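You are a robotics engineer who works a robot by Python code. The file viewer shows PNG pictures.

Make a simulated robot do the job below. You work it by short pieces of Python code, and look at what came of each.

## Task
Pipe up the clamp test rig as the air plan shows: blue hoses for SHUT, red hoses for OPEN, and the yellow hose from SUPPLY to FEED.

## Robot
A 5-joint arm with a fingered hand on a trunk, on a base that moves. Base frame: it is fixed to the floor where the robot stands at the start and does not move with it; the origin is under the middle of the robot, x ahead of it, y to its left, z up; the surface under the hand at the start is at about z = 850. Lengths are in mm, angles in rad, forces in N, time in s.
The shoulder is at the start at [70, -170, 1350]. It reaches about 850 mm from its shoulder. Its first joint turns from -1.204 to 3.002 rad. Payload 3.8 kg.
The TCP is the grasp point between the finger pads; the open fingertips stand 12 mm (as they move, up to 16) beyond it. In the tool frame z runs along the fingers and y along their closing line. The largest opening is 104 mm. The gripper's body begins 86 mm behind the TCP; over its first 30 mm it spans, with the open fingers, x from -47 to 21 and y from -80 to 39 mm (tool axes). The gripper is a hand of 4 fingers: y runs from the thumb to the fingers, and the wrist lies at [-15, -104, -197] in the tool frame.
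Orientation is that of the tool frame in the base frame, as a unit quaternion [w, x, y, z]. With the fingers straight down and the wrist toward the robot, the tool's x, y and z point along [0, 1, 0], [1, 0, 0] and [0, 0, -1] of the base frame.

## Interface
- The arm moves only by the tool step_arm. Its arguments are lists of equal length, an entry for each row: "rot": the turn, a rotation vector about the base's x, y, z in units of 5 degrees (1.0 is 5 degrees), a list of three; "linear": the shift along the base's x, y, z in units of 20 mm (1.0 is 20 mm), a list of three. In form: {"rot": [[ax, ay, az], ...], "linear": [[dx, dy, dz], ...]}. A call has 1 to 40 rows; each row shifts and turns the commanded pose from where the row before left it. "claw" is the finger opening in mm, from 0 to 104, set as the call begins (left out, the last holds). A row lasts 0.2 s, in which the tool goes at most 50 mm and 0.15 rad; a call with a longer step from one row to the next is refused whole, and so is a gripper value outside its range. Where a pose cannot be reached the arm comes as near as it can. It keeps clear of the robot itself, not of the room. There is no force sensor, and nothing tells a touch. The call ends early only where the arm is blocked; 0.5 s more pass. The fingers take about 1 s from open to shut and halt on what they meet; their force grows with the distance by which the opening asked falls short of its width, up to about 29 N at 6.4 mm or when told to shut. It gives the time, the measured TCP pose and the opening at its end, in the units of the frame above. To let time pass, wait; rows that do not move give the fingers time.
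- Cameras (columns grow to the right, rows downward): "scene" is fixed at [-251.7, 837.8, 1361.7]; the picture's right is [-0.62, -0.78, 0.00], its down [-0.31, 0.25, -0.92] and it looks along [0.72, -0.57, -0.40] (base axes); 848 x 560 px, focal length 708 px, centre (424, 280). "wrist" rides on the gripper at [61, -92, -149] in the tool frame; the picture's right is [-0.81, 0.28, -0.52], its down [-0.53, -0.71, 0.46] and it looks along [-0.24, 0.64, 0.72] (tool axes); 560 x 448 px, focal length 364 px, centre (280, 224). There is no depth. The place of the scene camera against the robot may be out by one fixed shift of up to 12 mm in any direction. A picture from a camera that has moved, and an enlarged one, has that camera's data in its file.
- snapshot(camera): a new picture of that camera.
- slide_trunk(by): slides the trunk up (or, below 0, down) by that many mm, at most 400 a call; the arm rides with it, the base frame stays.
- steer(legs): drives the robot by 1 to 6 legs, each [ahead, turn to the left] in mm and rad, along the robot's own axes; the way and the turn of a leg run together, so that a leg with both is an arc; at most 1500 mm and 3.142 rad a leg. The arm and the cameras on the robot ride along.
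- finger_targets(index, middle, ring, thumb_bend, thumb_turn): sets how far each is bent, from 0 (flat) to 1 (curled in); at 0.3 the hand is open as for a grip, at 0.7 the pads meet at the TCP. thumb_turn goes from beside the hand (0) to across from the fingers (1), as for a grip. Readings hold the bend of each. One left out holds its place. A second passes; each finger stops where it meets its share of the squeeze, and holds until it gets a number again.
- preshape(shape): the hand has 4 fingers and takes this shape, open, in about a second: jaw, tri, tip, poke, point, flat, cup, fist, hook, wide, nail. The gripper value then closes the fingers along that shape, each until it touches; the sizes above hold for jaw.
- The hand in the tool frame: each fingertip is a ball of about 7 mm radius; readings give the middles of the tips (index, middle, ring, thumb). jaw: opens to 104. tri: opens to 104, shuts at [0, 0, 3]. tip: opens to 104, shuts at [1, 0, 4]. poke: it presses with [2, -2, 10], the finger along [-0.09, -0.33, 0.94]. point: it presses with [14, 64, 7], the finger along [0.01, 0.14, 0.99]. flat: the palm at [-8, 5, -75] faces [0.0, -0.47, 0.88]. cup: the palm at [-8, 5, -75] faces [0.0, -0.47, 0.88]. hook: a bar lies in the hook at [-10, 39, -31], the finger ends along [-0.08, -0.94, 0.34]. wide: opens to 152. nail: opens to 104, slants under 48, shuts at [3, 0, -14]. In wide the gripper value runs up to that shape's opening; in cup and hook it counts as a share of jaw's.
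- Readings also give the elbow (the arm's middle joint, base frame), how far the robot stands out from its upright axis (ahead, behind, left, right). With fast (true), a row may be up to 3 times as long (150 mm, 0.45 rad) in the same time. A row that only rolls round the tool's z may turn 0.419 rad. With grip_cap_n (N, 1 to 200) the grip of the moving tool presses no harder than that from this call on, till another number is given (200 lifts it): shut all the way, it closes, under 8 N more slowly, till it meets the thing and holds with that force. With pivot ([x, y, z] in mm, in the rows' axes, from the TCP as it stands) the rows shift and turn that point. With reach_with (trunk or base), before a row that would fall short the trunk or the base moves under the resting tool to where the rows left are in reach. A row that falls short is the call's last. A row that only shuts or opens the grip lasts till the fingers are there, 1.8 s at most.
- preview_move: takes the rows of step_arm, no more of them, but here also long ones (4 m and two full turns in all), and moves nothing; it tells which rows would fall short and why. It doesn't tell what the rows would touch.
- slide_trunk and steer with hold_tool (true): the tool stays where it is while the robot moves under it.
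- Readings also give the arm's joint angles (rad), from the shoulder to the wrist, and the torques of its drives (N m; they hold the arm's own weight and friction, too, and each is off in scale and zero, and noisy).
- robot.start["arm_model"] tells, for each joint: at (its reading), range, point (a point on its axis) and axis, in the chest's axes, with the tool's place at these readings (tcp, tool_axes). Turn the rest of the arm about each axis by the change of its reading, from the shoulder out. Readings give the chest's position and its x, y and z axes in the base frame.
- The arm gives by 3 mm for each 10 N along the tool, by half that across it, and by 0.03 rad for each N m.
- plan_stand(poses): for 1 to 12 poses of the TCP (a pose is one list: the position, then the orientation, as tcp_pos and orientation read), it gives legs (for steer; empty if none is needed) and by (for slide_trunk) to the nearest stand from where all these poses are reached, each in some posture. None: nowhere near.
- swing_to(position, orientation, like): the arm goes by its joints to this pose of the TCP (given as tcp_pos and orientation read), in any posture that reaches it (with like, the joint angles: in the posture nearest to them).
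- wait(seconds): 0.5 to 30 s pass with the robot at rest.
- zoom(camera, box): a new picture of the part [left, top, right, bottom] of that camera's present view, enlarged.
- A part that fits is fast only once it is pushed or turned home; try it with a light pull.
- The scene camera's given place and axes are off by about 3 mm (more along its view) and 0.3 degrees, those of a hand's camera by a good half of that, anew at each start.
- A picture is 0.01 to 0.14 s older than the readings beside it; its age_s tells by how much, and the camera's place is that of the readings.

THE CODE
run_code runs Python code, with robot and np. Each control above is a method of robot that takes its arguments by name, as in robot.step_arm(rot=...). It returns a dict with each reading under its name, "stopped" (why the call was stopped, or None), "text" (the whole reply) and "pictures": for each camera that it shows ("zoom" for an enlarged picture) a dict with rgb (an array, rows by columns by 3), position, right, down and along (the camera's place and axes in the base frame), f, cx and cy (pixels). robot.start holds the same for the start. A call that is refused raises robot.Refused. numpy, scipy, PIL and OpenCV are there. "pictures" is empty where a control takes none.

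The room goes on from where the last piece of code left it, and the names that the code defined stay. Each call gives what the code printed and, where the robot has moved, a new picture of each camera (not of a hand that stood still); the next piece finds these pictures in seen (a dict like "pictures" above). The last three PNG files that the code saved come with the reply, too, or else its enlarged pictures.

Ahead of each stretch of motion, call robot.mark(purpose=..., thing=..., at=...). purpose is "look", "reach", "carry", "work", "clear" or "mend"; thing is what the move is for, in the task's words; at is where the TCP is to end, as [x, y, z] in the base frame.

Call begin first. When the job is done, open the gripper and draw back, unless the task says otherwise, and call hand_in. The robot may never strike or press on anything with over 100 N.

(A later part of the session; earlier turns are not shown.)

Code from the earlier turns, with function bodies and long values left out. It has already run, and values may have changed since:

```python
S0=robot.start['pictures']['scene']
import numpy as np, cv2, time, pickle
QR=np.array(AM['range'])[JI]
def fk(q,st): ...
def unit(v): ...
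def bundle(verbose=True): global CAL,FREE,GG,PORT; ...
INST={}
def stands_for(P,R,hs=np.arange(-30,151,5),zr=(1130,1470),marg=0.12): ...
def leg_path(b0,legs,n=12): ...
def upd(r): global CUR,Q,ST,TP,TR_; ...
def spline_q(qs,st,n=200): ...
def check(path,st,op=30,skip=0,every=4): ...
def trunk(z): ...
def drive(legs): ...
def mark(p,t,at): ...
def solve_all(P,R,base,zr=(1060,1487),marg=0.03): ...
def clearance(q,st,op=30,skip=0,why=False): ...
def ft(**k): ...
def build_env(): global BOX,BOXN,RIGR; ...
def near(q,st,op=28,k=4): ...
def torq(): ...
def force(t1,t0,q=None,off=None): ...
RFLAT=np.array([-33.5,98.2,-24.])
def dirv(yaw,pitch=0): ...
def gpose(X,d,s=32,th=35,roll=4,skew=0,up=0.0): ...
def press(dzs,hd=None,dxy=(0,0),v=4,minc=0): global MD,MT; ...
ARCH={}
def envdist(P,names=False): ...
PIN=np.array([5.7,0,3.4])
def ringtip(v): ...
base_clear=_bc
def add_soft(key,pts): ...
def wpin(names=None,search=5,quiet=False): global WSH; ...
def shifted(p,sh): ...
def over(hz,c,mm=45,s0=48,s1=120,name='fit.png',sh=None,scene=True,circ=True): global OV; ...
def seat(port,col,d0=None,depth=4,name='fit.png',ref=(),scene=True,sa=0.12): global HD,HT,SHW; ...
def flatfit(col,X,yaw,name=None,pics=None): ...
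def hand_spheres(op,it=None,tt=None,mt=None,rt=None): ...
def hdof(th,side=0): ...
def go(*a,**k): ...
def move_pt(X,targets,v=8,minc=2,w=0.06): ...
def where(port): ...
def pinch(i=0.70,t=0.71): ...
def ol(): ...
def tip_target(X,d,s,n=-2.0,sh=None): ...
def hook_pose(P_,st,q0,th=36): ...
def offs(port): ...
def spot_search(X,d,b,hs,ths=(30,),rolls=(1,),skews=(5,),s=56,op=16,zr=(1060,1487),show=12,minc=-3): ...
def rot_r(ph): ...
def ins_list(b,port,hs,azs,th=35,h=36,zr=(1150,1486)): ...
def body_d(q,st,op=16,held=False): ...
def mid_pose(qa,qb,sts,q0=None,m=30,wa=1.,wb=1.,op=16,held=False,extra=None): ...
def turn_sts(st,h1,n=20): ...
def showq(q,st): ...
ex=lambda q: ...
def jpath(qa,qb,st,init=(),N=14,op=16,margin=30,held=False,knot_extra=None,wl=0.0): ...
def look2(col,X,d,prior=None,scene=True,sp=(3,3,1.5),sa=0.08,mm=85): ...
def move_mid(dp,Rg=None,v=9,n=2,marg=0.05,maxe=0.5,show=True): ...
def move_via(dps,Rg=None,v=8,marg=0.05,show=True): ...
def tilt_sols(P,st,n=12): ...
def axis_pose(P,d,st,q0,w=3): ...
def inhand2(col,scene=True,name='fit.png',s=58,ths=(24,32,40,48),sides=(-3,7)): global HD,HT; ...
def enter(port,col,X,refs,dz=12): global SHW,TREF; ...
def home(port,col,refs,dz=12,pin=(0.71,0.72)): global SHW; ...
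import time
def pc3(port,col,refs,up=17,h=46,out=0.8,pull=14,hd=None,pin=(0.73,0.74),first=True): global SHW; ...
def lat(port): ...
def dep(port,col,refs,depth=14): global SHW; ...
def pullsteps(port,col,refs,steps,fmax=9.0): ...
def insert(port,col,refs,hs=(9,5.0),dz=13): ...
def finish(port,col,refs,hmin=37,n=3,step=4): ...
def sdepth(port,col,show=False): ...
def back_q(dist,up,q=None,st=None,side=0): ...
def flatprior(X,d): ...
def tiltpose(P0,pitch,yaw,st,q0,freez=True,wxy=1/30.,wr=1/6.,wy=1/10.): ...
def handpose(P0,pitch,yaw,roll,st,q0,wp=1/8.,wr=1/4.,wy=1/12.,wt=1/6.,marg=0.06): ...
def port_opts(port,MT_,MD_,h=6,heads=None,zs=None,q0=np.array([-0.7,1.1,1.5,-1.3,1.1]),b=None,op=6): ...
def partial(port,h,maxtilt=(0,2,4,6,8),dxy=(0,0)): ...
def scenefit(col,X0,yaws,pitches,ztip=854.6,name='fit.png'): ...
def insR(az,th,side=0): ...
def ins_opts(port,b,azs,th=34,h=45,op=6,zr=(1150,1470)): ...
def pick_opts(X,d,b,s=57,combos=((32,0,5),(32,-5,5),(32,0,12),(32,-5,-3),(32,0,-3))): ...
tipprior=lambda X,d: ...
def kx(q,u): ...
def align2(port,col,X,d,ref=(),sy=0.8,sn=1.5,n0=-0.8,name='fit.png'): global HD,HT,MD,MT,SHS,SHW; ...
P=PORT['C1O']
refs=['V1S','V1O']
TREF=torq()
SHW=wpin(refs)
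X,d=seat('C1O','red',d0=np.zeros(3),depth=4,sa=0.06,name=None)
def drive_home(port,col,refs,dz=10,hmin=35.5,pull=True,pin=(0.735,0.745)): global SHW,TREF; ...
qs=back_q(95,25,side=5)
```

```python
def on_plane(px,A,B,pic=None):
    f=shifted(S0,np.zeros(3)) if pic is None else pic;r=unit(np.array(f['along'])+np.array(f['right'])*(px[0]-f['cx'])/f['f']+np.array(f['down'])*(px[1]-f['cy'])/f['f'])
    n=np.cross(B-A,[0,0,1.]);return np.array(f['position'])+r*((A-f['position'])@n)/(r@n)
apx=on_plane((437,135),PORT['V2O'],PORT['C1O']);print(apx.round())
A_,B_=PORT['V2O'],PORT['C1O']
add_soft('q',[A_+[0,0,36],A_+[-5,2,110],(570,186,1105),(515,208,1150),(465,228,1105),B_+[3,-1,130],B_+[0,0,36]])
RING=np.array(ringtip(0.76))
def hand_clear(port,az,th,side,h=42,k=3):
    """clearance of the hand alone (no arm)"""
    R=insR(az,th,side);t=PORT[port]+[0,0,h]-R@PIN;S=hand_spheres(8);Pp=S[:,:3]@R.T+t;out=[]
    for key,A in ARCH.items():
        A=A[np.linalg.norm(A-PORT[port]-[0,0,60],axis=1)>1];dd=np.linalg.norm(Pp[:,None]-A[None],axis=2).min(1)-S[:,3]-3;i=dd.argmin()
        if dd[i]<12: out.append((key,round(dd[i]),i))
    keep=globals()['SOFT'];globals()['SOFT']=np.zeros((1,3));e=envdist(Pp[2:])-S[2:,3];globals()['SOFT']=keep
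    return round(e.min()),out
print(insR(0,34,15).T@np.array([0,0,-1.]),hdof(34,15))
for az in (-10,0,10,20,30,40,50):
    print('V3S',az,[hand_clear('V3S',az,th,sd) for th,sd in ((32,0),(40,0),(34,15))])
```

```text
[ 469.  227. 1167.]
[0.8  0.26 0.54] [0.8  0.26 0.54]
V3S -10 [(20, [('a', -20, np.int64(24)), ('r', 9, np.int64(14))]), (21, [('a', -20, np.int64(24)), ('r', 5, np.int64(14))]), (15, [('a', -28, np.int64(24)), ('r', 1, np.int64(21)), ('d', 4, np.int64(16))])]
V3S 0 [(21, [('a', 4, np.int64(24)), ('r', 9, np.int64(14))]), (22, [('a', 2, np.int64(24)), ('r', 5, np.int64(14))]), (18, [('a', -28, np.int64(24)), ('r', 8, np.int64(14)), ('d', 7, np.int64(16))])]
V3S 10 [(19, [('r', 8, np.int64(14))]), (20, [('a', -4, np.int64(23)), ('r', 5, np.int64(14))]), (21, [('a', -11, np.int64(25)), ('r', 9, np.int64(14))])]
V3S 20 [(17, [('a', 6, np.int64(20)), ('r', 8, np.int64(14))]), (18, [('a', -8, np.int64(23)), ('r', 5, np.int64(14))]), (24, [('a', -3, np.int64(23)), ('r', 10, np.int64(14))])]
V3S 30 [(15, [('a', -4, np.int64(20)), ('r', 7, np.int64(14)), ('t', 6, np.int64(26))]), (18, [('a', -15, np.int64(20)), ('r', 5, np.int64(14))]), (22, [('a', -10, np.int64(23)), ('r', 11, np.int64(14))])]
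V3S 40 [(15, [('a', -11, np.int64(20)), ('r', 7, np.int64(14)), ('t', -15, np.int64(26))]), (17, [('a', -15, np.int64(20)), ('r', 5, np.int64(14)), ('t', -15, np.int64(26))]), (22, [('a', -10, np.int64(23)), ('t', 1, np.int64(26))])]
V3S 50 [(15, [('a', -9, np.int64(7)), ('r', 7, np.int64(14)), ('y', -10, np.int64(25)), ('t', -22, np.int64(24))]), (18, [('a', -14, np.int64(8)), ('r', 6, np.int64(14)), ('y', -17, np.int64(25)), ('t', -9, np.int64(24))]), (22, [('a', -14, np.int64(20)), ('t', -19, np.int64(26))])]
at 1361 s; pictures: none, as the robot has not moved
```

```python
t0=time.time();res=[]
cands=[(np.array([x,y,854.6]),dirv(yw,-18),(x,y,yw)) for x,y in ((340,-230),(420,-280),(480,-260)) for yw in (-150,-120,-90,-60)]
for x in (-220,-160,-100,-50):
    for y in (-60,20,100,180,260,340):
        for h in np.arange(-0.5,1.0,0.15):
            b=np.array([x,y,h])
            if base_clear(np.array([x]),np.array([y]),h).min()<25: continue
            io=ins_opts('V3S',b,(8,18),th=33,zr=(1150,1480))
            if not io: continue
            c4=ins_opts('C4S',b,(-20,0,20,40,60),th=33,zr=(1150,1480))
            po=[k for X_,d_,k in cands if pick_opts(X_,d_,b,combos=((32,0,0),(32,0,10),(32,-6,0)))]
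            res.append((x,y,round(h,2),[(a,round(z),q[3].round(1)) for a,z,q in io],[a for a,z,q in c4],po))
print(time.time()-t0,len(res))
for r_ in res:
    if r_[5]: print(r_)
print([(r_[:3],r_[4]) for r_ in res])
```

```text
3.8918204307556152 48
(-220, 260, np.float64(0.7), [(8, 1269, np.float64(0.5)), (18, 1228, np.float64(0.7))], [20, 40], [(420, -280, -60)])
(-160, 340, np.float64(0.55), [(8, 1286, np.float64(0.5)), (18, 1246, np.float64(0.8))], [0, 20], [(420, -280, -60)])
(-100, 260, np.float64(0.4), [(8, 1189, np.float64(0.1)), (18, 1169, np.float64(0.4))], [0, 20, 40, 60], [(480, -260, -60)])
(-100, 340, np.float64(0.4), [(8, 1262, np.float64(0.4)), (18, 1232, np.float64(0.6))], [0, 20, 40], [(480, -260, -60)])
(-50, 260, np.float64(0.4), [(8, 1268, np.float64(0.0)), (18, 1258, np.float64(0.3))], [20, 40], [(480, -260, -60)])
(-50, 340, np.float64(0.25), [(8, 1203, np.float64(0.3)), (18, 1173, np.float64(0.5))], [0, 20, 40], [(420, -280, -90), (420, -280, -60), (480, -260, -60)])
[((-220, 100, np.float64(0.85)), [20, 40, 60]), ((-220, 180, np.float64(0.7)), [20, 40, 60]), ((-220, 180, np.float64(0.85)), [20, 40]), ((-220, 260, np.float64(0.7)), [20, 40]), ((-220, 260, np.float64(0.85)), [20]), ((-220, 340, np.float64(0.55)), [-20, 0, 20]), ((-220, 340, np.float64(0.7)), []), ((-220, 340, np.float64(0.85)), []), ((-160, 20, np.float64(0.85)), [40, 60]), ((-160, 100, np.float64(0.7)), [20, 40, 60]), ((-160, 100, np.float64(0.85)), [40, 60]), ((-160, 180, np.float64(0.7)), [20, 40, 60]), ((-160, 180, np.float64(0.85)), [40, 60]), ((-160, 260, np.float64(0.55)), [0, 20, 40]), ((-160, 260, np.float64(0.7)), [20, 40]), ((-160, 260, np.float64(0.85)), [20]), ((-160, 340, np.float64(0.55)), [0, 20]), ((-160, 340, np.float64(0.7)), [20]), ((-160, 340, np.float64(0.85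)), []), ((-100, 20, np.float64(0.85)), [40, 60]), ((-100, 100, np.float64(0.7)), [40]), ((-100, 100, np.float64(0.85)), [40]), ((-100, 180, np.float64(0.55)), [20, 40, 60]), ((-100, 180, np.float64(0.7)), [40]), ((-100, 180, np.float64(0.85)), [40]), ((-100, 260, np.float64(0.4)), [0, 20, 40, 60]), ((-100, 260, np.float64(0.55)), [20, 40]), ((-100, 260, np.float64(0.7)), [20, 40]), ((-100, 260, np.float64(0.85)), [20, 40]), ((-100, 340, np.float64(0.4)), [0, 20, 40]), ((-100, 340, np.float64(0.55)), [0, 20, 40]), ((-100, 340, np.float64(0.7)), [20]), ((-100, 340, np.float64(0.85)), []), ((-50, -60, np.float64(0.85)), [40]), ((-50, 20, np.float64(0.7)), [40]), ((-50, 20, np.float64(0.85)), [40]), ((-50, 100, np.float64(0.55)), [20, 40]), ((-50, 100, np.float64(0.7)), [40]), ((-50, 100, np.float64(0.85)), [40]), ((-50, 180, np.float64(0.55)), [20, 40]), ((-50, 180, np.float64(0.7)), [40]), ((-50, 260, np.float64(0.4)), [20, 40]), ((-50, 260, np.float64(0.55)), [20, 40]), ((-50, 260, np.float64(0.7)), [40]), ((-50, 340, np.float64(0.25)), [0, 20, 40]), ((-50, 340, np.float64(0.4)), [0, 20, 40]), ((-50, 340, np.float64(0.55)), [20, 40]), ((-50, 340, np.float64(0.7)), [20])]
at 1361 s; pictures: none, as the robot has not moved
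```

```python
t0=time.time();res=[]
cands=[(np.array([x,y,854.6]),dirv(yw,-18),(x,y,yw)) for x,y in ((480,-220),(540,-240),(500,-300)) for yw in (-60,-40,-20,0)]
for x in (-160,-110,-60):
    for y in (20,100,180,260,340,400):
        for h in np.arange(0.1,1.0,0.1):
            b=np.array([x,y,h])
            if base_clear(np.array([x]),np.array([y]),h).min()<25: continue
            io=[(a,z,q,near(q,np.r_[b,z-15],6,1)[0]) for a,z,q in ins_opts('V3S',b,(8,18),th=33,zr=(1150,1480))]
            io=[o for o in io if o[3][2]>-6]
            if not io: continue
            po=[(k,round(p[0][1])) for k,p in ((k,pick_opts(X_,d_,b,combos=((32,0,0),(32,0,10),(32,-6,0),(32,0,-10)))) for X_,d_,k in cands) if p]
            res.append((x,y,round(float(h),2),[(a,round(z),c[0],round(c[2])) for a,z,q,c in io],po))
print(time.time()-t0,len(res))
for r_ in res:
    if r_[4]: print(r_)
```

```text
9.06924033164978 83
(-160, 20, 0.8, [(8, 1164, 'rtip', 14), (18, 1173, 'palm2', 12)], [((540, -240, -60), 1273), ((540, -240, -40), 1433), ((540, -240, -20), 1487), ((540, -240, 0), 1481)])
(-160, 100, 0.7, [(8, 1193, 'rtip', 14), (18, 1194, 'palm2', 12)], [((480, -220, -40), 1453), ((540, -240, -60), 1308), ((540, -240, -40), 1409), ((540, -240, -20), 1466), ((540, -240, 0), 1466), ((500, -300, -20), 1467)])
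(-160, 100, 0.8, [(8, 1300, 'rtip', 14), (18, 1293, 'palm2', 12)], [((540, -240, -60), 1241)])
(-160, 180, 0.6, [(8, 1205, 'rtip', 14), (18, 1192, 'palm2', 12)], [((480, -220, -60), 1330), ((480, -220, -40), 1461), ((480, -220, -20), 1468), ((480, -220, 0), 1486), ((540, -240, -60), 1318), ((540, -240, -40), 1363), ((540, -240, -20), 1432), ((540, -240, 0), 1468), ((500, -300, -60), 1298), ((500, -300, -40), 1351), ((500, -300, -20), 1424), ((500, -300, 0), 1461)])
(-160, 180, 0.7, [(8, 1304, 'rtip', 14), (18, 1288, 'palm2', 12)], [((540, -240, -40), 1324), ((540, -240, -20), 1410), ((500, -300, -60), 1218)])
(-160, 260, 0.5, [(8, 1189, 'rtip', 14), (18, 1155, 'palm2', 12)], [((480, -220, -60), 1323), ((480, -220, -40), 1414), ((480, -220, -20), 1464), ((480, -220, 0), 1462), ((540, -240, -40), 1270), ((540, -240, -20), 1378), ((540, -240, 0), 1392), ((500, -300, -60), 1267), ((500, -300, -40), 1324), ((500, -300, -20), 1358)])
(-160, 260, 0.6, [(8, 1287, 'rtip', 14), (18, 1261, 'palm2', 12)], [((480, -220, -20), 1448), ((480, -220, 0), 1480), ((540, -240, -60), 1247), ((540, -240, -40), 1314), ((540, -240, -20), 1353), ((500, -300, -40), 1270)])
(-160, 260, 0.7, [(8, 1363, 'rtip', 14), (18, 1331, 'palm2', 12)], [((540, -240, -60), 1189), ((540, -240, -40), 1251)])
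(-160, 340, 0.5, [(8, 1245, 'rtip', 14), (18, 1201, 'palm2', 12)], [((480, -220, -60), 1228), ((480, -220, -40), 1359), ((480, -220, -20), 1388), ((540, -240, -40), 1184), ((540, -240, -20), 1248), ((500, -300, -40), 1187)])
(-160, 340, 0.6, [(8, 1321, 'rtip', 14), (18, 1281, 'palm2', 12)], [((540, -240, -40), 1196)])
(-160, 400, 0.4, [(8, 1155, 'rtip', 14)], [((480, -220, -40), 1271), ((480, -220, -20), 1315), ((540, -240, 0), 1212)])
(-160, 400, 0.5, [(8, 1255, 'rtip', 14), (18, 1196, 'palm2', 12)], [((480, -220, -60), 1222), ((480, -220, -40), 1206), ((540, -240, -20), 1186)])
(-110, 100, 0.7, [(8, 1253, 'rtip', 14), (18, 1262, 'palm2', 12)], [((540, -240, -40), 1474)])
(-110, 180, 0.5, [(8, 1168, 'rtip', 14), (18, 1163, 'palm2', 12)], [((480, -220, -60), 1446), ((480, -220, -40), 1480), ((480, -220, -20), 1487), ((480, -220, 0), 1462), ((540, -240, -60), 1326), ((540, -240, -40), 1405), ((540, -240, -20), 1449), ((540, -240, 0), 1480), ((500, -300, -60), 1382), ((500, -300, -40), 1454), ((500, -300, -20), 1462), ((500, -300, 0), 1484)])
(-110, 180, 0.6, [(8, 1277, 'rtip', 14), (18, 1271, 'palm2', 12)], [((480, -220, -40), 1482), ((540, -240, -60), 1361), ((540, -240, -40), 1442), ((540, -240, -20), 1457), ((540, -240, 0), 1484)])
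(-110, 260, 0.4, [(8, 1168, 'rtip', 14)], [((480, -220, -60), 1388), ((480, -220, -40), 1440), ((480, -220, -20), 1471), ((480, -220, 0), 1456), ((540, -240, -60), 1282), ((540, -240, -40), 1334), ((540, -240, -20), 1411), ((540, -240, 0), 1458), ((500, -300, -60), 1284), ((500, -300, -40), 1391), ((500, -300, -20), 1444), ((500, -300, 0), 1446)])
(-110, 260, 0.5, [(8, 1275, 'rtip', 14), (18, 1257, 'palm2', 12)], [((480, -220, -60), 1361), ((480, -220, -40), 1476), ((480, -220, -20), 1482), ((540, -240, -60), 1276), ((540, -240, -40), 1389), ((540, -240, -20), 1446), ((540, -240, 0), 1450), ((500, -300, -60), 1313), ((500, -300, -40), 1360)])
(-110, 340, 0.4, [(8, 1246, 'rtip', 14), (18, 1212, 'palm2', 12)], [((480, -220, -60), 1337), ((480, -220, -40), 1420), ((480, -220, -20), 1464), ((480, -220, 0), 1464), ((540, -240, -60), 1179), ((540, -240, -40), 1293), ((540, -240, -20), 1379), ((540, -240, 0), 1389), ((500, -300, -60), 1257), ((500, -300, -40), 1312), ((500, -300, -20), 1343)])
(-110, 340, 0.5, [(8, 1325, 'rtip', 14), (18, 1294, 'palm2', 12)], [((480, -220, -60), 1285), ((540, -240, -60), 1194), ((540, -240, -40), 1321), ((540, -240, -20), 1354), ((500, -300, -40), 1258)])
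(-110, 340, 0.6, [(8, 1387, 'rtip', 14), (18, 1352, 'palm2', 12)], [((500, -300, -60), 1164)])
(-110, 400, 0.3, [(8, 1167, 'rtip', 14)], [((480, -220, -60), 1263), ((480, -220, -40), 1346), ((480, -220, -20), 1410), ((480, -220, 0), 1414), ((540, -240, -40), 1241), ((540, -240, -20), 1292), ((540, -240, 0), 1312), ((500, -300, -40), 1246), ((500, -300, -20), 1225)])
(-110, 400, 0.4, [(8, 1267, 'rtip', 14), (18, 1224, 'palm2', 12)], [((480, -220, -60), 1259), ((480, -220, -40), 1368), ((480, -220, -20), 1392), ((540, -240, -40), 1169), ((540, -240, -20), 1264), ((500, -300, -40), 1186)])
(-110, 400, 0.5, [(8, 1335, 'rtip', 14), (18, 1295, 'palm2', 12)], [((540, -240, -40), 1226)])
(-60, 20, 0.7, [(18, 1157, 'palm2', 12)], [((480, -220, -20), 1486), ((480, -220, 0), 1450), ((540, -240, 0), 1482)])
(-60, 100, 0.6, [(8, 1191, 'rtip', 14), (18, 1215, 'palm2', 12)], [((480, -220, 0), 1475), ((540, -240, -40), 1478), ((540, -240, -20), 1480), ((540, -240, 0), 1471)])
(-60, 180, 0.5, [(8, 1239, 'rtip', 14), (18, 1244, 'palm2', 12)], [((480, -220, 0), 1475), ((540, -240, -60), 1426), ((540, -240, -40), 1474), ((540, -240, -20), 1461), ((540, -240, 0), 1470), ((500, -300, -40), 1475)])
(-60, 260, 0.4, [(8, 1254, 'rtip', 14), (18, 1244, 'palm2', 12)], [((480, -220, -60), 1463), ((480, -220, -40), 1467), ((480, -220, -20), 1476), ((480, -220, 0), 1479), ((540, -240, -60), 1359), ((540, -240, -40), 1427), ((540, -240, -20), 1467), ((540, -240, 0), 1457), ((500, -300, -60), 1389), ((500, -300, -40), 1455), ((500, -300, -20), 1464), ((500, -300, 0), 1486)])
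(-60, 260, 0.5, [(8, 1338, 'rtip', 14), (18, 1322, 'palm2', 12)], [((540, -240, -60), 1327), ((540, -240, -40), 1456), ((540, -240, -20), 1469)])
(-60, 340, 0.3, [(8, 1237, 'rtip', 14), (18, 1211, 'palm2', 12)], [((480, -220, -60), 1394), ((480, -220, -40), 1449), ((480, -220, -20), 1481), ((480, -220, 0), 1469), ((540, -240, -60), 1293), ((540, -240, -40), 1350), ((540, -240, -20), 1420), ((540, -240, 0), 1422), ((500, -300, -60), 1269), ((500, -300, -40), 1380), ((500, -300, -20), 1397)])
(-60, 340, 0.4, [(8, 1319, 'rtip', 14), (18, 1295, 'palm2', 12)], [((480, -220, -60), 1367), ((480, -220, -40), 1475), ((480, -220, -20), 1482), ((540, -240, -60), 1290), ((540, -240, -40), 1392), ((540, -240, -20), 1440), ((540, -240, 0), 1444), ((500, -300, -60), 1300), ((500, -300, -40), 1347)])
(-60, 400, 0.2, [(8, 1166, 'rtip', 14)], [((480, -220, -60), 1259), ((480, -220, -40), 1380), ((480, -220, -20), 1438), ((480, -220, 0), 1436), ((540, -240, -40), 1285), ((540, -240, -20), 1349), ((540, -240, 0), 1363), ((500, -300, -40), 1265), ((500, -300, -20), 1349)])
(-60, 400, 0.3, [(8, 1269, 'rtip', 14), (18, 1234, 'palm2', 12)], [((480, -220, -60), 1346), ((480, -220, -40), 1423), ((480, -220, -20), 1461), ((480, -220, 0), 1460), ((540, -240, -60), 1233), ((540, -240, -40), 1304), ((540, -240, -20), 1378), ((540, -240, 0), 1383), ((500, -300, -60), 1251), ((500, -300, -40), 1303), ((500, -300, -20), 1331)])
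(-60, 400, 0.4, [(8, 1339, 'rtip', 14), (18, 1306, 'palm2', 12)], [((480, -220, -60), 1300), ((540, -240, -60), 1283), ((540, -240, -40), 1329), ((540, -240, -20), 1357), ((500, -300, -40), 1254)])
(-60, 400, 0.5, [(8, 1394, 'rtip', 14), (18, 1359, 'palm2', 12)], [((540, -240, -60), 1205), ((500, -300, -60), 1165)])
at 1361 s; pictures: none, as the robot has not moved
```

```python
XB1,dB1=flatfit('blue',np.array((429.6,-366,856.)),-135);XB2,dB2=flatfit('blue',np.array((404,-335,858.)),-135)
z=robot.zoom(camera='scene',box=[550,225,700,290])
RING=np.array(RFLAT);res=[]
for x in (-220,-160,-110,-60):
    for y in (-420,-340,-260,-180,-100,-20,60):
        for h in np.arange(-0.6,1.3,0.15):
            b=np.array([x,y,h])
            if base_clear(np.array([x]),np.array([y]),h).min()<25: continue
            for nm,X_,d_ in (('B1',XB1,dB1),('B2',XB2,dB2)):
                for cb in ((32,0,0),(32,0,10),(32,0,-8)):
                    G,R=gpose(X_,d_,57,*cb)
                    for q,z in solve_all(G-R@PIN,R,b,zr=(1060,1487),marg=0.15):
                        n=[a for a in near(q,np.r_[b,z],16,8) if a[1]!='table' or a[0] in('fa','ua','wrist')]
                        res.append((nm,x,y,round(float(h),2),cb,round(z),q.round(1).tolist(),(n[0][0],n[0][1],round(n[0][2])) if n else None))
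print(len(res))
for r_ in res:
    if r_[0]=='B1' and (r_[7] is None or r_[7][2]>10): print(r_)
```

```text
fit n [49] err 0.08 tip [429.5, -366.2, 857.9] yaw -135.1 pitch -0.1
fit n [51] err 0.06 tip [404.1, -334.8, 859.3] yaw -153.9 pitch 2.7
11
at 1361 s; pictures: 3197_zoom.png, 3198_zoom.png, 3199_zoom.png
```

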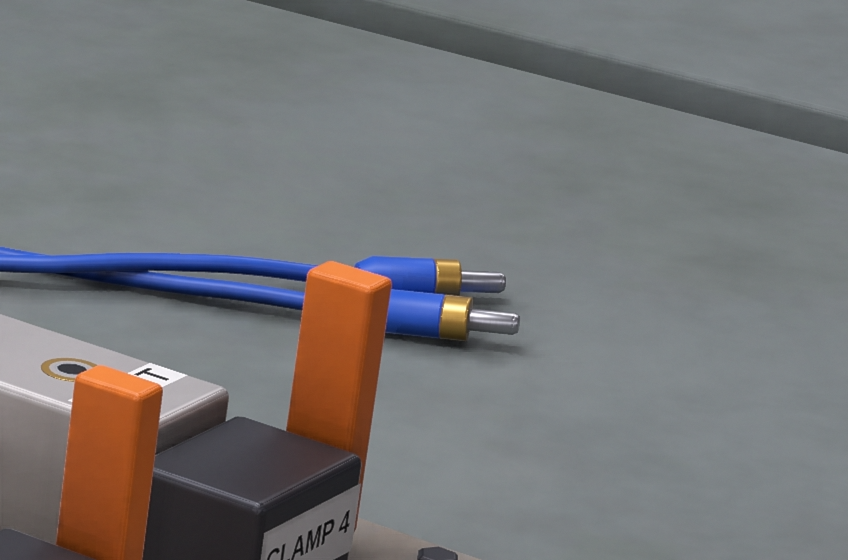

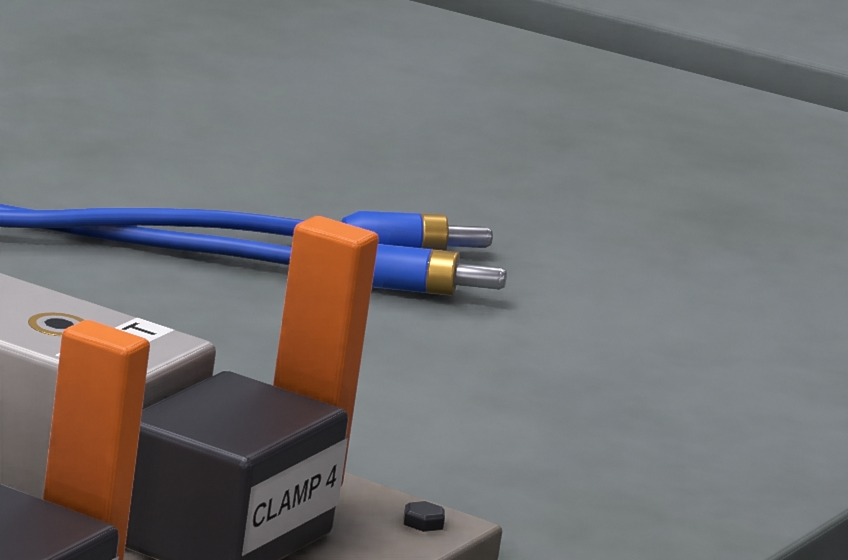

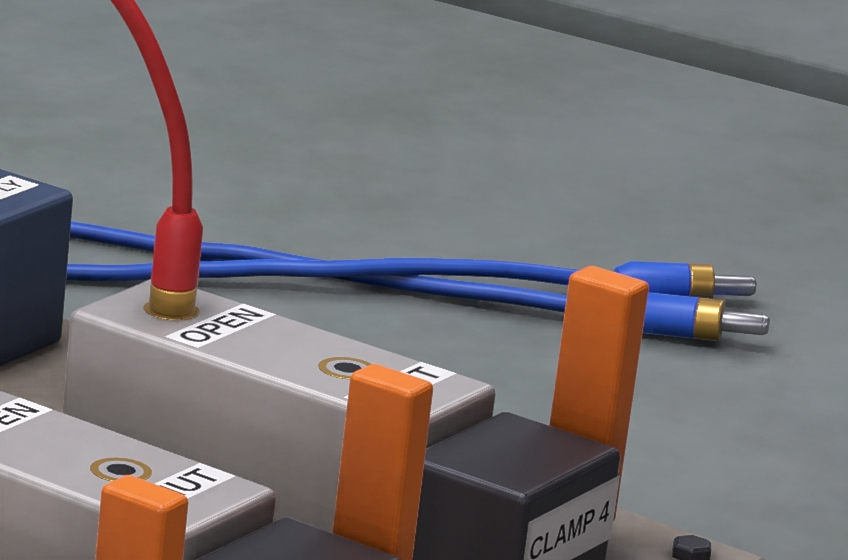

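```python
for r_ in res: print(r_)
def all_stands(X,d,combos,s=57,marg=0.1,hs=np.arange(-60,151,10),zr=(1065,1480),op=16,show=6,ref=None):
    out=[]
    for cb in combos:
        G,R=gpose(X,d,s,*cb);A=stands_for(G-R@PIN,R,hs=hs,zr=zr,marg=marg)
        if not len(A): print(cb,'none');continue
        m=np.minimum(A[:,4:]-QR[:,0],QR[:,1]-A[:,4:]).min(1);sc=np.minimum(m,0.3)*1000+np.minimum(A[:,3],1250)*0.5-(0 if ref is None else np.linalg.norm(A[:,:2]-ref,axis=1)*0.3)
        k=0;seen=[]
        for i in np.argsort(-sc):
            a=A[i]
            if any(np.linalg.norm(a[:2]-b[:2])<70 and abs(a[2]-b[2])<0.3 for b in seen): continue
            seen.append(a);n=[c for c in near(a[4:],a[:4],op,10) if c[1]!='table' or c[0] in('fa','ua','wrist','cam')];c=clearance(a[4:],a[:4],op,0,True)
            print(cb,len(A),a[:4].round(2).tolist(),a[4:].round(2).tolist(),(n[0][0],n[0][1],round(n[0][2])) if n else None,c[:3],'self',c[4]);out.append((cb,a));k+=1
            if k>=show: break
    return out
o=all_stands(XB1,dB1,[(32,0,0),(32,4,0),(32,0,-10),(32,0,10),(38,0,0),(26,0,0)],show=3,ref=np.array([-140,100]))
```

```text
('B2', -160, -420, 1.2, (32, 0, 0), 1065, [-1.0, 1.9, 0.7, 1.8, 1.6], None)
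('B2', -160, -420, 1.2, (32, 0, 10), 1099, [-1.0, 1.9, 0.8, 1.6, 1.7], None)
('B2', -160, -340, 1.05, (32, 0, 10), 1089, [-1.0, 1.9, 0.8, 1.7, 1.6], None)
('B2', -110, -420, 1.05, (32, 0, 0), 1079, [-0.9, 2.1, 1.1, 1.5, 1.6], None)
('B2', -110, -420, 1.05, (32, 0, 10), 1107, [-0.9, 2.0, 1.2, 1.4, 1.7], None)
('B2', -110, -420, 1.05, (32, 0, -8), 1064, [-1.0, 2.2, 1.1, 1.6, 1.5], None)
('B2', -110, -340, 0.9, (32, 0, 0), 1080, [-1.0, 2.2, 1.1, 1.5, 1.5], None)
('B2', -110, -340, 0.9, (32, 0, 10), 1098, [-0.9, 2.1, 1.2, 1.4, 1.6], None)
('B2', -110, -260, 0.75, (32, 0, 10), 1075, [-0.9, 2.2, 1.1, 1.5, 1.6], None)
('B2', -60, -420, 1.05, (32, 0, 0), 1148, [-1.0, 2.1, 1.3, 1.2, 1.6], None)
('B2', -60, -420, 1.05, (32, 0, 10), 1167, [-1.0, 2.0, 1.4, 1.1, 1.6], None)
(32, 0, 0) 47 [163.23, -63.67, -0.17, 1465.54] [0.61, -0.01, 0.35, -1.79, -2.33] None (-0.3, 'ttip', 'table') self 78
(32, 0, 0) 47 [-64.22, -391.46, 0.87, 1076.58] [-0.99, 2.39, 1.25, 1.52, 1.34] None (-0.2, 'ttip', 'table') self 203
(32, 0, 0) 47 [-87.38, -591.49, 1.4, 1068.23] [-0.99, 2.04, 0.85, 1.69, 1.53] None (-0.2, 'ttip', 'table') self 235
(32, 4, 0) 61 [-60.71, -376.31, 0.87, 1078.62] [-0.99, 2.33, 1.25, 1.55, 1.29] None (-1.2, 'ttip', 'table') self 209
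(32, 4, 0) 61 [-13.25, -309.79, 0.7, 1118.24] [-1.04, 2.45, 1.45, 1.38, 1.18] None (-1.3, 'ttip', 'table') self 200
(32, 4, 0) 61 [-70.15, -649.89, 1.57, 1069.49] [-0.94, 1.88, 0.75, 1.74, 1.56] None (-1.2, 'ttip', 'table') self 246
(32, 0, -10) 12 [122.29, -119.97, 0.0, 1465.58] [0.61, -0.01, 0.35, -1.78, -2.33] None (-0.3, 'ttip', 'table') self 78
(32, 0, 10) 143 [167.72, -16.51, -0.35, 1419.6] [0.71, -0.04, 0.35, -1.89, -2.3] None (-0.3, 'ttip', 'table') self 89
(32, 0, 10) 143 [-63.16, -384.17, 0.87, 1083.65] [-0.94, 2.29, 1.3, 1.43, 1.45] None (-0.2, 'ttip', 'table') self 212
(32, 0, 10) 143 [-14.67, -314.04, 0.7, 1121.28] [-0.99, 2.39, 1.5, 1.27, 1.34] None (-0.2, 'ttip', 'table') self 203
(38, 0, 0) 10 [-59.97, -378.47, 0.87, 1073.43] [-1.04, 2.39, 1.2, 1.61, 1.37] None (-3.8, 'rtip', 'table') self 205
(38, 0, 0) 10 [-84.96, -503.5, 1.22, 1069.1] [-1.04, 2.14, 0.95, 1.73, 1.49] None (-3.7, 'rtip', 'table') self 227
(38, 0, 0) 10 [-66.4, -623.92, 1.57, 1088.85] [-1.04, 1.88, 0.75, 1.77, 1.58] None (-3.7, 'rtip', 'table') self 246
(26, 0, 0) 87 [-78.78, -402.27, 0.87, 1068.17] [-0.94, 2.38, 1.25, 1.47, 1.3] None (-0.2, 'ttip', 'table') self 202
(26, 0, 0) 87 [-32.69, -320.62, 0.7, 1135.83] [-1.04, 2.46, 1.45, 1.26, 1.15] None (-0.2, 'ttip', 'table') self 198
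(26, 0, 0) 87 [-86.74, -621.54, 1.4, 1066.78] [-0.94, 2.07, 0.9, 1.58, 1.52] None (-0.2, 'ttip', 'table') self 232
at 1361 s; pictures: none, as the robot has not moved
```

```python
RING=np.array(ringtip(0.76));res=[]
cands=[(np.array([x,y,854.6]),dirv(yw,-18),(x,y,yw)) for x,y in ((340,-200),(400,-260),(470,-230),(400,-330)) for yw in (-170,-140,-110,-80)]
for x in (-140,-90,-40,0):
    for y in (-380,-300,-220,-140,-60,20):
        for h in np.arange(0.6,1.7,0.1):
            b=np.array([x,y,h])
            if base_clear(np.array([x]),np.array([y]),h).min()<22: continue
            io=[(a,z,q,near(q,np.r_[b,z-15],6,1)[0]) for a,z,q in ins_opts('V3S',b,(8,18,28),th=33,zr=(1100,1480))]
            io=[o for o in io if o[3][2]>-6]
            if not io: continue
            c4=ins_opts('C4S',b,(20,35,50,65,80),th=33,zr=(1100,1480))
            po=[]
            for X_,d_,k in cands:
                for cb in ((32,0,0),(32,0,12),(32,5,5)):
                    G,R=gpose(X_,d_,57,*cb);s_=solve_all(G-R@PIN,R,b,zr=(1065,1487),marg=0.1)
                    if s_: po.append((k,round(s_[0][1])));break
            print((x,y,round(float(h),2)),[(a,round(z),c[0],round(c[2])) for a,z,q,c in io],[(a,round(z)) for a,z,q in c4],po)
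```

```text
0, -170), 1277), ((470, -230, -140), 1232)]
(-90, -300, 1.3) [(8, 1397, 'rtip', 14), (8, 1193, 'rtip', 14), (18, 1162, 'palm2', 12), (28, 1165, 'palm2', 2)] [(50, 1471), (65, 1427), (80, 1390)] [((340, -200, -170), 1378), ((400, -260, -170), 1375), ((470, -230, -170), 1321)]
(-90, -300, 1.4) [(8, 1353, 'rtip', 14), (8, 1220, 'rtip', 14), (18, 1234, 'palm2', 12), (28, 1266, 'palm2', 2)] [(65, 1465), (80, 1421)] [((340, -200, -170), 1404), ((400, -260, -170), 1395), ((470, -230, -170), 1341), ((400, -330, -170), 1398)]
(-90, -300, 1.5) [(28, 1406, 'palm2', 2)] [(80, 1449)] [((340, -200, -170), 1429), ((400, -260, -170), 1412), ((470, -230, -170), 1356), ((400, -330, -170), 1409)]
(-90, -220, 1.1) [(8, 1143, 'rtip', 14), (18, 1111, 'palm2', 12), (28, 1104, 'palm2', 2)] [(35, 1474), (50, 1429), (65, 1396), (80, 1364)] [((470, -230, -170), 1291)]
(-90, -220, 1.2) [(8, 1434, 'rtip', 14), (8, 1182, 'rtip', 14), (18, 1190, 'palm2', 12), (28, 1215, 'palm2', 2)] [(50, 1472), (65, 1431), (80, 1395)] [((470, -230, -170), 1314)]
(-90, -220, 1.3) [(8, 1322, 'rtip', 14), (8, 1245, 'rtip', 14), (18, 1321, 'palm2', 12), (28, 1330, 'palm2', 2)] [(65, 1462), (80, 1420)] [((470, -230, -170), 1331)]
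(-90, -220, 1.4) [(28, 1453, 'palm2', 2)] [(80, 1443)] [((470, -230, -170), 1343)]
(-90, -140, 1.0) [(8, 1138, 'rtip', 14), (18, 1142, 'palm2', 12), (28, 1158, 'palm2', 2)] [(35, 1476), (50, 1434), (65, 1401), (80, 1369)] [((470, -230, -170), 1276)]
(-90, -140, 1.1) [(8, 1203, 'rtip', 14), (18, 1245, 'palm2', 12), (28, 1270, 'palm2', 2)] [(50, 1469), (65, 1429)] [((470, -230, -170), 1297)]
(-90, -140, 1.2) [(18, 1413, 'palm2', 12)] [(65, 1454)] [((470, -230, -170), 1311)]
(-90, -140, 1.3) [(28, 1472, 'palm2', 2)] [(65, 1477)] [((470, -230, -170), 1319)]
(-90, -60, 0.9) [(8, 1163, 'rtip', 14), (18, 1193, 'palm2', 12), (28, 1213, 'palm2', 2)] [(35, 1473), (50, 1433), (65, 1398)] [((470, -230, -170), 1248)]
(-90, -60, 1.0) [(8, 1281, 'rtip', 14), (18, 1310, 'palm2', 12), (28, 1314, 'palm2', 2)] [(50, 1461)] []
(-90, -60, 1.1) [(18, 1438, 'palm2', 12), (28, 1401, 'palm2', 2)] [] []
(-90, 20, 0.7) [(8, 1111, 'rtip', 14), (18, 1129, 'palm2', 12), (28, 1134, 'palm2', 2)] [(20, 1473), (35, 1432), (50, 1396), (65, 1363)] [((470, -230, -170), 1169)]
(-90, 20, 0.8) [(8, 1219, 'rtip', 14), (18, 1248, 'palm2', 12), (28, 1255, 'palm2', 2)] [(35, 1464), (50, 1423)] []
(-90, 20, 0.9) [(8, 1362, 'rtip', 14), (18, 1350, 'palm2', 12), (28, 1340, 'palm2', 2)] [(50, 1447)] []
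(-90, 20, 1.0) [(18, 1444, 'palm2', 12), (28, 1412, 'palm2', 2)] [(50, 1468)] []
(-90, 20, 1.1) [(28, 1475, 'palm2', 2)] [] []
(-40, -380, 1.2) [(8, 1232, 'fa', 10)] [(35, 1296), (50, 1311), (65, 1309), (80, 1290)] [((340, -200, -170), 1293), ((340, -200, -140), 1242), ((340, -200, -110), 1197), ((400, -260, -170), 1323), ((400, -260, -140), 1284), ((470, -230, -170), 1274), ((470, -230, -140), 1220), ((470, -230, -110), 1186), ((400, -330, -170), 1369)]
(-40, -380, 1.3) [(8, 1282, 'rtip', 14), (18, 1133, 'palm2', 12)] [(35, 1475), (50, 1391), (65, 1367), (80, 1343)] [((340, -200, -170), 1328), ((340, -200, -140), 1290), ((340, -200, -110), 1247), ((400, -260, -170), 1367), ((470, -230, -170), 1306), ((470, -230, -140), 1261), ((400, -330, -170), 1393)]
(-40, -380, 1.4) [(8, 1304, 'rtip', 14), (18, 1167, 'palm2', 12), (28, 1139, 'palm2', 2)] [(50, 1465), (65, 1419), (80, 1387)] [((340, -200, -170), 1376), ((400, -260, -170), 1395), ((470, -230, -170), 1332), ((400, -330, -170), 1415)]
(-40, -300, 0.7) [(8, 1417, 'rtip', 14)] [] [((340, -200, -170), 1083), ((400, -260, -170), 1151), ((400, -330, -170), 1237), ((400, -330, -140), 1195)]
(-40, -300, 0.8) [(8, 1465, 'rtip', 14)] [] [((340, -200, -170), 1168), ((400, -260, -170), 1224), ((400, -260, -140), 1155), ((470, -230, -170), 1124), ((400, -330, -170), 1286), ((400, -330, -140), 1242)]
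(-40, -300, 1.0) [(8, 1327, 'rtip', 14)] [(50, 1286), (65, 1285), (80, 1264)] [((340, -200, -170), 1280), ((340, -200, -140), 1228), ((340, -200, -110), 1170), ((400, -260, -170), 1316), ((470, -230, -170), 1251), ((470, -230, -140), 1203), ((470, -230, -110), 1177)]
(-40, -300, 1.1) [(8, 1338, 'rtip', 14)] [(35, 1371), (50, 1354), (65, 1341), (80, 1319)] [((340, -200, -170), 1325), ((340, -200, -140), 1277), ((400, -260, -170), 1346), ((470, -230, -170), 1287), ((470, -230, -140), 1244)]
(-40, -300, 1.2) [(8, 1335, 'rtip', 14), (18, 1116, 'palm2', 12)] [(35, 1471), (50, 1414), (65, 1387), (80, 1362)] [((340, -200, -170), 1357), ((400, -260, -170), 1372), ((470, -230, -170), 1331)]
(-40, -300, 1.3) [(8, 1213, 'rtip', 14), (8, 1325, 'rtip', 14), (18, 1166, 'palm2', 12), (28, 1170, 'palm2', 2)] [(50, 1470), (65, 1429), (80, 1398)] [((340, -200, -170), 1386), ((400, -260, -170), 1396), ((470, -230, -170), 1356)]
(-40, -300, 1.4) [(8, 1306, 'rtip', 14), (8, 1223, 'rtip', 14), (18, 1389, 'palm2', 12), (18, 1228, 'palm2', 12), (28, 1277, 'palm2', 2)] [(65, 1468), (80, 1429)] [((340, -200, -170), 1414), ((400, -260, -170), 1417), ((470, -230, -170), 1378)]
(-40, -220, 1.1) [(8, 1157, 'rtip', 14), (8, 1405, 'rtip', 14), (18, 1117, 'palm2', 12), (28, 1118, 'palm2', 2)] [(35, 1475), (50, 1429), (65, 1401), (80, 1375)] [((470, -230, -170), 1330)]
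(-40, -220, 1.2) [(8, 1183, 'rtip', 14), (8, 1343, 'rtip', 14), (18, 1187, 'palm2', 12), (28, 1223, 'palm2', 2)] [(50, 1473), (65, 1434), (80, 1404)] [((470, -230, -170), 1352)]
(-40, -220, 1.3) [(8, 1275, 'rtip', 14), (8, 1230, 'rtip', 14), (28, 1362, 'palm2', 2)] [(65, 1466)] [((470, -230, -170), 1370)]
(-40, -140, 1.0) [(8, 1140, 'rtip', 14), (18, 1146, 'palm2', 12), (28, 1176, 'palm2', 2)] [(35, 1479), (50, 1438), (65, 1409)] []
(-40, -140, 1.1) [(8, 1350, 'rtip', 14), (8, 1194, 'rtip', 14), (18, 1255, 'palm2', 12), (28, 1291, 'palm2', 2)] [(50, 1472)] []
(-40, -60, 0.8) [(28, 1120, 'palm2', 2)] [(35, 1442), (50, 1412)] []
(-40, -60, 0.9) [(8, 1165, 'rtip', 14), (18, 1211, 'palm2', 12), (28, 1243, 'palm2', 2)] [(35, 1480), (50, 1441)] []
(-40, -60, 1.0) [(18, 1348, 'palm2', 12), (28, 1343, 'palm2', 2)] [(50, 1468)] []
(-40, -60, 1.1) [(28, 1434, 'palm2', 2)] [] []
(-40, 20, 0.7) [(8, 1134, 'rtip', 14), (18, 1171, 'palm2', 12), (28, 1194, 'palm2', 2)] [(35, 1444)] []
(-40, 20, 0.8) [(8, 1248, 'rtip', 14), (18, 1284, 'palm2', 12), (28, 1293, 'palm2', 2)] [(35, 1475)] []
(-40, 20, 0.9) [(8, 1447, 'rtip', 14), (18, 1391, 'palm2', 12), (28, 1373, 'palm2', 2)] [] []
(-40, 20, 1.0) [(28, 1444, 'palm2', 2)] [] []
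(0, -300, 1.2) [(8, 1262, 'rtip', 14)] [(35, 1461), (50, 1402), (65, 1381), (80, 1361)] [((470, -230, -170), 1350)]
(0, -220, 0.7) [(8, 1257, 'fa', 5)] [(65, 1198), (80, 1158)] [((340, -200, -170), 1227), ((340, -200, -140), 1120), ((400, -260, -170), 1267), ((400, -260, -140), 1231), ((470, -230, -170), 1195), ((470, -230, -140), 1127)]
(0, -220, 1.0) [(8, 1363, 'rtip', 14)] [(35, 1395), (50, 1376), (65, 1362), (80, 1345)] [((470, -230, -170), 1326)]
(0, -220, 1.1) [(8, 1324, 'rtip', 14), (18, 1116, 'palm2', 12), (28, 1114, 'palm2', 2)] [(35, 1465), (50, 1421), (65, 1398)] []
(0, -220, 1.2) [(8, 1296, 'rtip', 14), (8, 1185, 'rtip', 14), (18, 1174, 'palm2', 12), (28, 1215, 'palm2', 2)] [(50, 1465), (65, 1431)] []
(0, -220, 1.3) [(8, 1259, 'rtip', 14), (8, 1210, 'rtip', 14), (28, 1391, 'palm2', 2)] [(65, 1462)] []
(0, -140, 1.0) [(8, 1413, 'rtip', 14), (18, 1138, 'palm2', 12), (28, 1175, 'palm2', 2)] [(35, 1473), (50, 1435)] []
(0, -140, 1.1) [(8, 1298, 'rtip', 14), (18, 1245, 'palm2', 12), (28, 1298, 'palm2', 2)] [(50, 1468)] []
(0, -60, 0.8) [(28, 1137, 'palm2', 2)] [(35, 1442)] []
(0, -60, 0.9) [(18, 1211, 'palm2', 12), (28, 1255, 'palm2', 2)] [(35, 1478)] []
(0, -60, 1.0) [(18, 1381, 'palm2', 12), (28, 1360, 'palm2', 2)] [] []
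(0, -60, 1.1) [(28, 1455, 'palm2', 2)] [] []
(0, 20, 0.7) [(18, 1189, 'palm2', 12), (28, 1222, 'palm2', 2)] [] []
(0, 20, 0.8) [(8, 1272, 'rtip', 14), (18, 1306, 'palm2', 12), (28, 1315, 'palm2', 2)] [(35, 1477)] []
(0, 20, 0.9) [(18, 1417, 'palm2', 12), (28, 1393, 'palm2', 2)] [] []
(0, 20, 1.0) [(28, 1464, 'palm2', 2)] [] []
at 1361 s; pictures: none, as the robot has not moved
```

```python
RING=np.array(RFLAT)
for xy in [(-40,-345),(-25,-345),(-15,-330),(-30,-380)]:
    for h in (0.7,0.76,0.82,0.88,0.94):
        b=np.r_[xy,h]
        if base_clear(b[:1],b[1:2],h).min()<22: continue
        o=[]
        for cb,up in (((32,1,5),0),((32,1,10),0),((42,1,8),25)):
            G,R=gpose(XB1+[0,0,up],dB1,55,*cb);s_=solve_all(G-R@PIN,R,b,zr=(1060,1487),marg=0.04)
            o.append((round(s_[0][1]),s_[0][0].round(2).tolist()) if s_ else None)
        if o[0] or o[1]: print(xy,h,base_clear(b[:1],b[1:2],h).min().round(),o)
print(QR.round(2).tolist(),CUR['trunk travel left (down, up)'],ST[3])
```

```text
(-40, -345) 0.76 31.0 [(1084, [-0.95, 2.4, 1.39, 1.42, 1.34]), (1077, [-0.91, 2.35, 1.41, 1.4, 1.41]), None]
(-40, -345) 0.82 38.0 [(1142, [-1.08, 2.32, 1.36, 1.34, 1.27]), (1137, [-1.04, 2.27, 1.38, 1.32, 1.34]), (1097, [-1.0, 2.34, 1.29, 1.58, 1.47])]
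(-25, -345) 0.82 27.0 [(1157, [-1.09, 2.32, 1.42, 1.27, 1.26]), (1153, [-1.05, 2.27, 1.44, 1.25, 1.33]), (1119, [-1.02, 2.33, 1.36, 1.5, 1.45])]
(-15, -330) 0.76 25.0 [(1147, [-1.06, 2.37, 1.47, 1.26, 1.26]), (1142, [-1.03, 2.32, 1.49, 1.24, 1.32]), (1104, [-0.99, 2.38, 1.41, 1.5, 1.45])]
[[-1.15, 2.97], [-0.4, 2.57], [0.03, 2.51], [-2.01, 2.01], [-3.0, 3.0]] [-925.0, 15.0] 1471.8
at 1361 s; pictures: none, as the robot has not moved
```

```python
b1=np.array([-30,-345,0.805]);G,R=gpose(XB1,dB1,55,32,1,8);qg,zP=solve_all(G-R@PIN,R,b1,zr=(1060,1487),marg=0.04)[0];print(qg.round(2),zP)
v=b1[:2]-ST[:2];hb=np.arctan2(-v[1],-v[0]);LEG=[[0,hb-ST[2]],[-np.linalg.norm(v),0],[0,b1[2]-hb]];pp=leg_path(ST[:3],LEG,12);print(np.round(LEG,2),base_clear(pp[:,0],pp[:,1],pp[:,2]).min())
sts=[np.r_[p[:3],ST[3]] for p in pp];cs=min([near(qg,s,16,1)[0] for s in sts],key=lambda a:a[2]);print(cs,showq(qg,ST))
RING=np.array(ringtip(0.55));path=jpath(Q,qg,ST,op=16,margin=50);c=check(path,ST,16);print([showq(q,ST)[0] for q in path[::20]]);print(path[::20].round(2))
```

```text
[-1.04  2.31  1.42  1.29  1.32] 1138.062644653721
[[   0.      0.22]
 [-591.66    0.  ]
 [   0.     -0.89]] -28.924899866389183
('mtip', 'arch', 87.5) ([278, 566, 1192], 'plug', (-109, 8), 'z', (-106, -58))
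path: min clear (72.7, 'rtip', 'arch') at 0.0 self 176 z 970.0 1192.0 len 430.0
[[434, 334, 978], [429, 374, 967], [415, 413, 965], [398, 449, 967], [376, 482, 976], [355, 511, 991], [335, 532, 1016], [318, 547, 1051], [303, 557, 1094], [289, 562, 1143]]
[[-0.37  0.76  1.64 -1.94  0.95]
 [-0.53  0.82  1.84 -1.64  0.98]
 [-0.68  0.93  1.95 -1.31  1.02]
 [-0.81  1.07  1.97 -0.96  1.06]
 [-0.9   1.24  1.94 -0.6   1.1 ]
 [-0.96  1.43  1.87 -0.25  1.14]
 [-0.99  1.61  1.78  0.1   1.18]
 [-1.01  1.79  1.68  0.43  1.22]
 [-1.02  1.97  1.59  0.74  1.26]
 [-1.02  2.14  1.5   1.03  1.29]]
at 1361 s; pictures: none, as the robot has not moved
```

```python
print([(h,round(float(base_clear(np.array([-30.]),np.array([-345.]),h).min()))) for h in (0.7,0.8,0.9,1.0,1.1,1.2,1.3,1.4,1.57)])
fw=(b1[0]-ST[0]-6)/np.cos(b1[2]);m_=b1[:2]-fw*np.array([np.cos(b1[2]),np.sin(b1[2])]);v=m_-ST[:2];hb=np.arctan2(-v[1],-v[0])
LEG=[[0,hb-ST[2]],[-np.linalg.norm(v),0],[0,b1[2]-hb],[fw,0]];pp=leg_path(ST[:3],LEG,12);bc=base_clear(pp[:,0],pp[:,1],pp[:,2]).min();print(np.round(LEG,2),bc,pp[-1])
sts=[np.r_[p[:3],ST[3]] for p in pp];cs=min([near(qg,s,16,1)[0] for s in sts],key=lambda a:a[2]);print(cs)
if bc>20 and cs[2]>25:
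    mark('reach','blue hose plug on the right table',G+[0,0,25])
    go(path,v=26,w=0.12,quiet=True);print(Q.round(2))
    if np.abs(Q-qg).max()<0.1:
        drive(LEG[:3])
```

```text
[(0.7, 17), (0.8, 29), (0.9, 37), (1.0, 42), (1.1, 43), (1.2, 40), (1.3, 33), (1.4, 22), (1.57, -4)]
[[   0.      0.1 ]
 [-655.65    0.  ]
 [   0.     -0.77]
 [  94.79    0.  ]] 29.30799709873463 [ -30.   -345.      0.81]
('flange', 'arch', 134.9)
[-1.04  2.31  1.42  1.3   1.32]
t 1373.9 stopped None tcp [409.0, -386.8, 1191.5] op 16.5 st [-94.3, -412.6, 0.811, 1472.2] q [-1.04, 2.31, 1.43, 1.29, 1.32] model-meas [-0.6, -1.2, 0.3] 0.11
at 1374 s; pictures: scene, wrist
```

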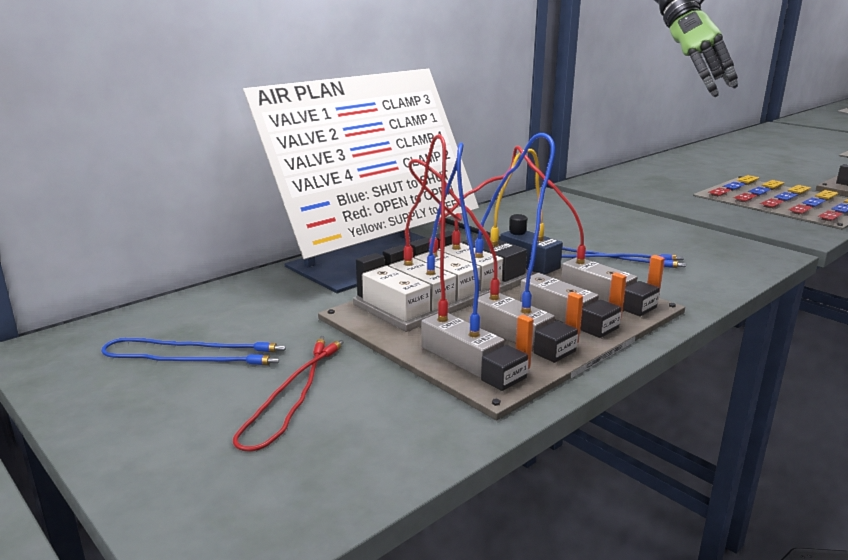

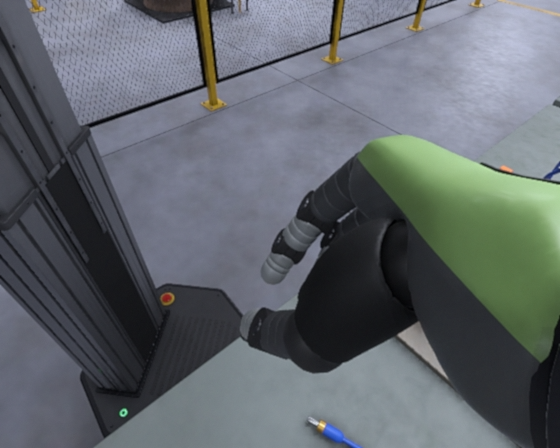

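```python
fw=(-30-ST[0])/np.cos(ST[2]);drive([[fw,0]])
RING=np.array(RFLAT);ft(ring=0.0)
G,R=gpose(XB1,dB1,55,32,1,8);s_=solve_all(G-R@PIN,R,ST[:3],zr=(1060,1487),marg=0.04);print(s_)
qg,zP=s_[0];print(near(qg,np.r_[ST[:3],zP],16,6))
if np.abs(qg-Q).max()>0.01: go(spline_q([Q,(Q+qg)/2,qg],ST),v=20,quiet=True)
trunk(zP+26)
SHW=np.zeros(3)
X,d=look2('blue',XB1,dB1,prior=flatprior)
print(tip_target(X,d,55,0,SHW))
r=over(None,X-d*60,mm=70,sh=SHW)
```

```text
t 1375.6 stopped None tcp [472.7, -319.8, 1191.4] op 16.5 st [-31.5, -344.5, 0.812, 1471.8] q [-1.04, 2.31, 1.42, 1.3, 1.32] model-meas [-1.1, 0.2, 0.3] 0.15
{'ring': 0.0} t 1377.0 fingers op 16.8 bend [0.63, 0.86, 0.08, 0.64, 0.99] [[5.8, 15.5, 4.2], [-8.8, -13.6, -30.4], [-32.3, 88.6, -17.3], [4.6, -15.7, 3.2]] 
[(array([-1.05,  2.3 ,  1.42,  1.28,  1.31]), np.float64(1144.9676120652568))]
[('ttip', 'table', -0.6), ('itip', 'table', 0.2), ('rtip', 'table', 2.8), ('idip', 'table', 10.0), ('rdip', 'table', 12.8), ('mdip', 'table', 13.4)]
t 1381.8 stopped None tcp [471.6, -323.5, 883.3] op 16.8 st [-29.5, -342.9, 0.812, 1170.7] q [-1.05, 2.3, 1.42, 1.28, 1.31] model-meas [1.7, 1.6, 0.9] 0.1
fit n [59, 31] err 0.05 tip [431.3, -367.2, 857.1] yaw -135.2 pitch -0.3
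  theta 32.2 side -8.0 {'i': [54.6, 19.5, 25.3], 'm': [81.1, -13.6, 46.9], 'r': [113.7, 94.2, 29.5], 't': [51.8, -11.6, 25.6]} op 16.8
[  3.78  -1.1  -25.51]
at 1382 s; pictures: scene, wrist, fit.png
```

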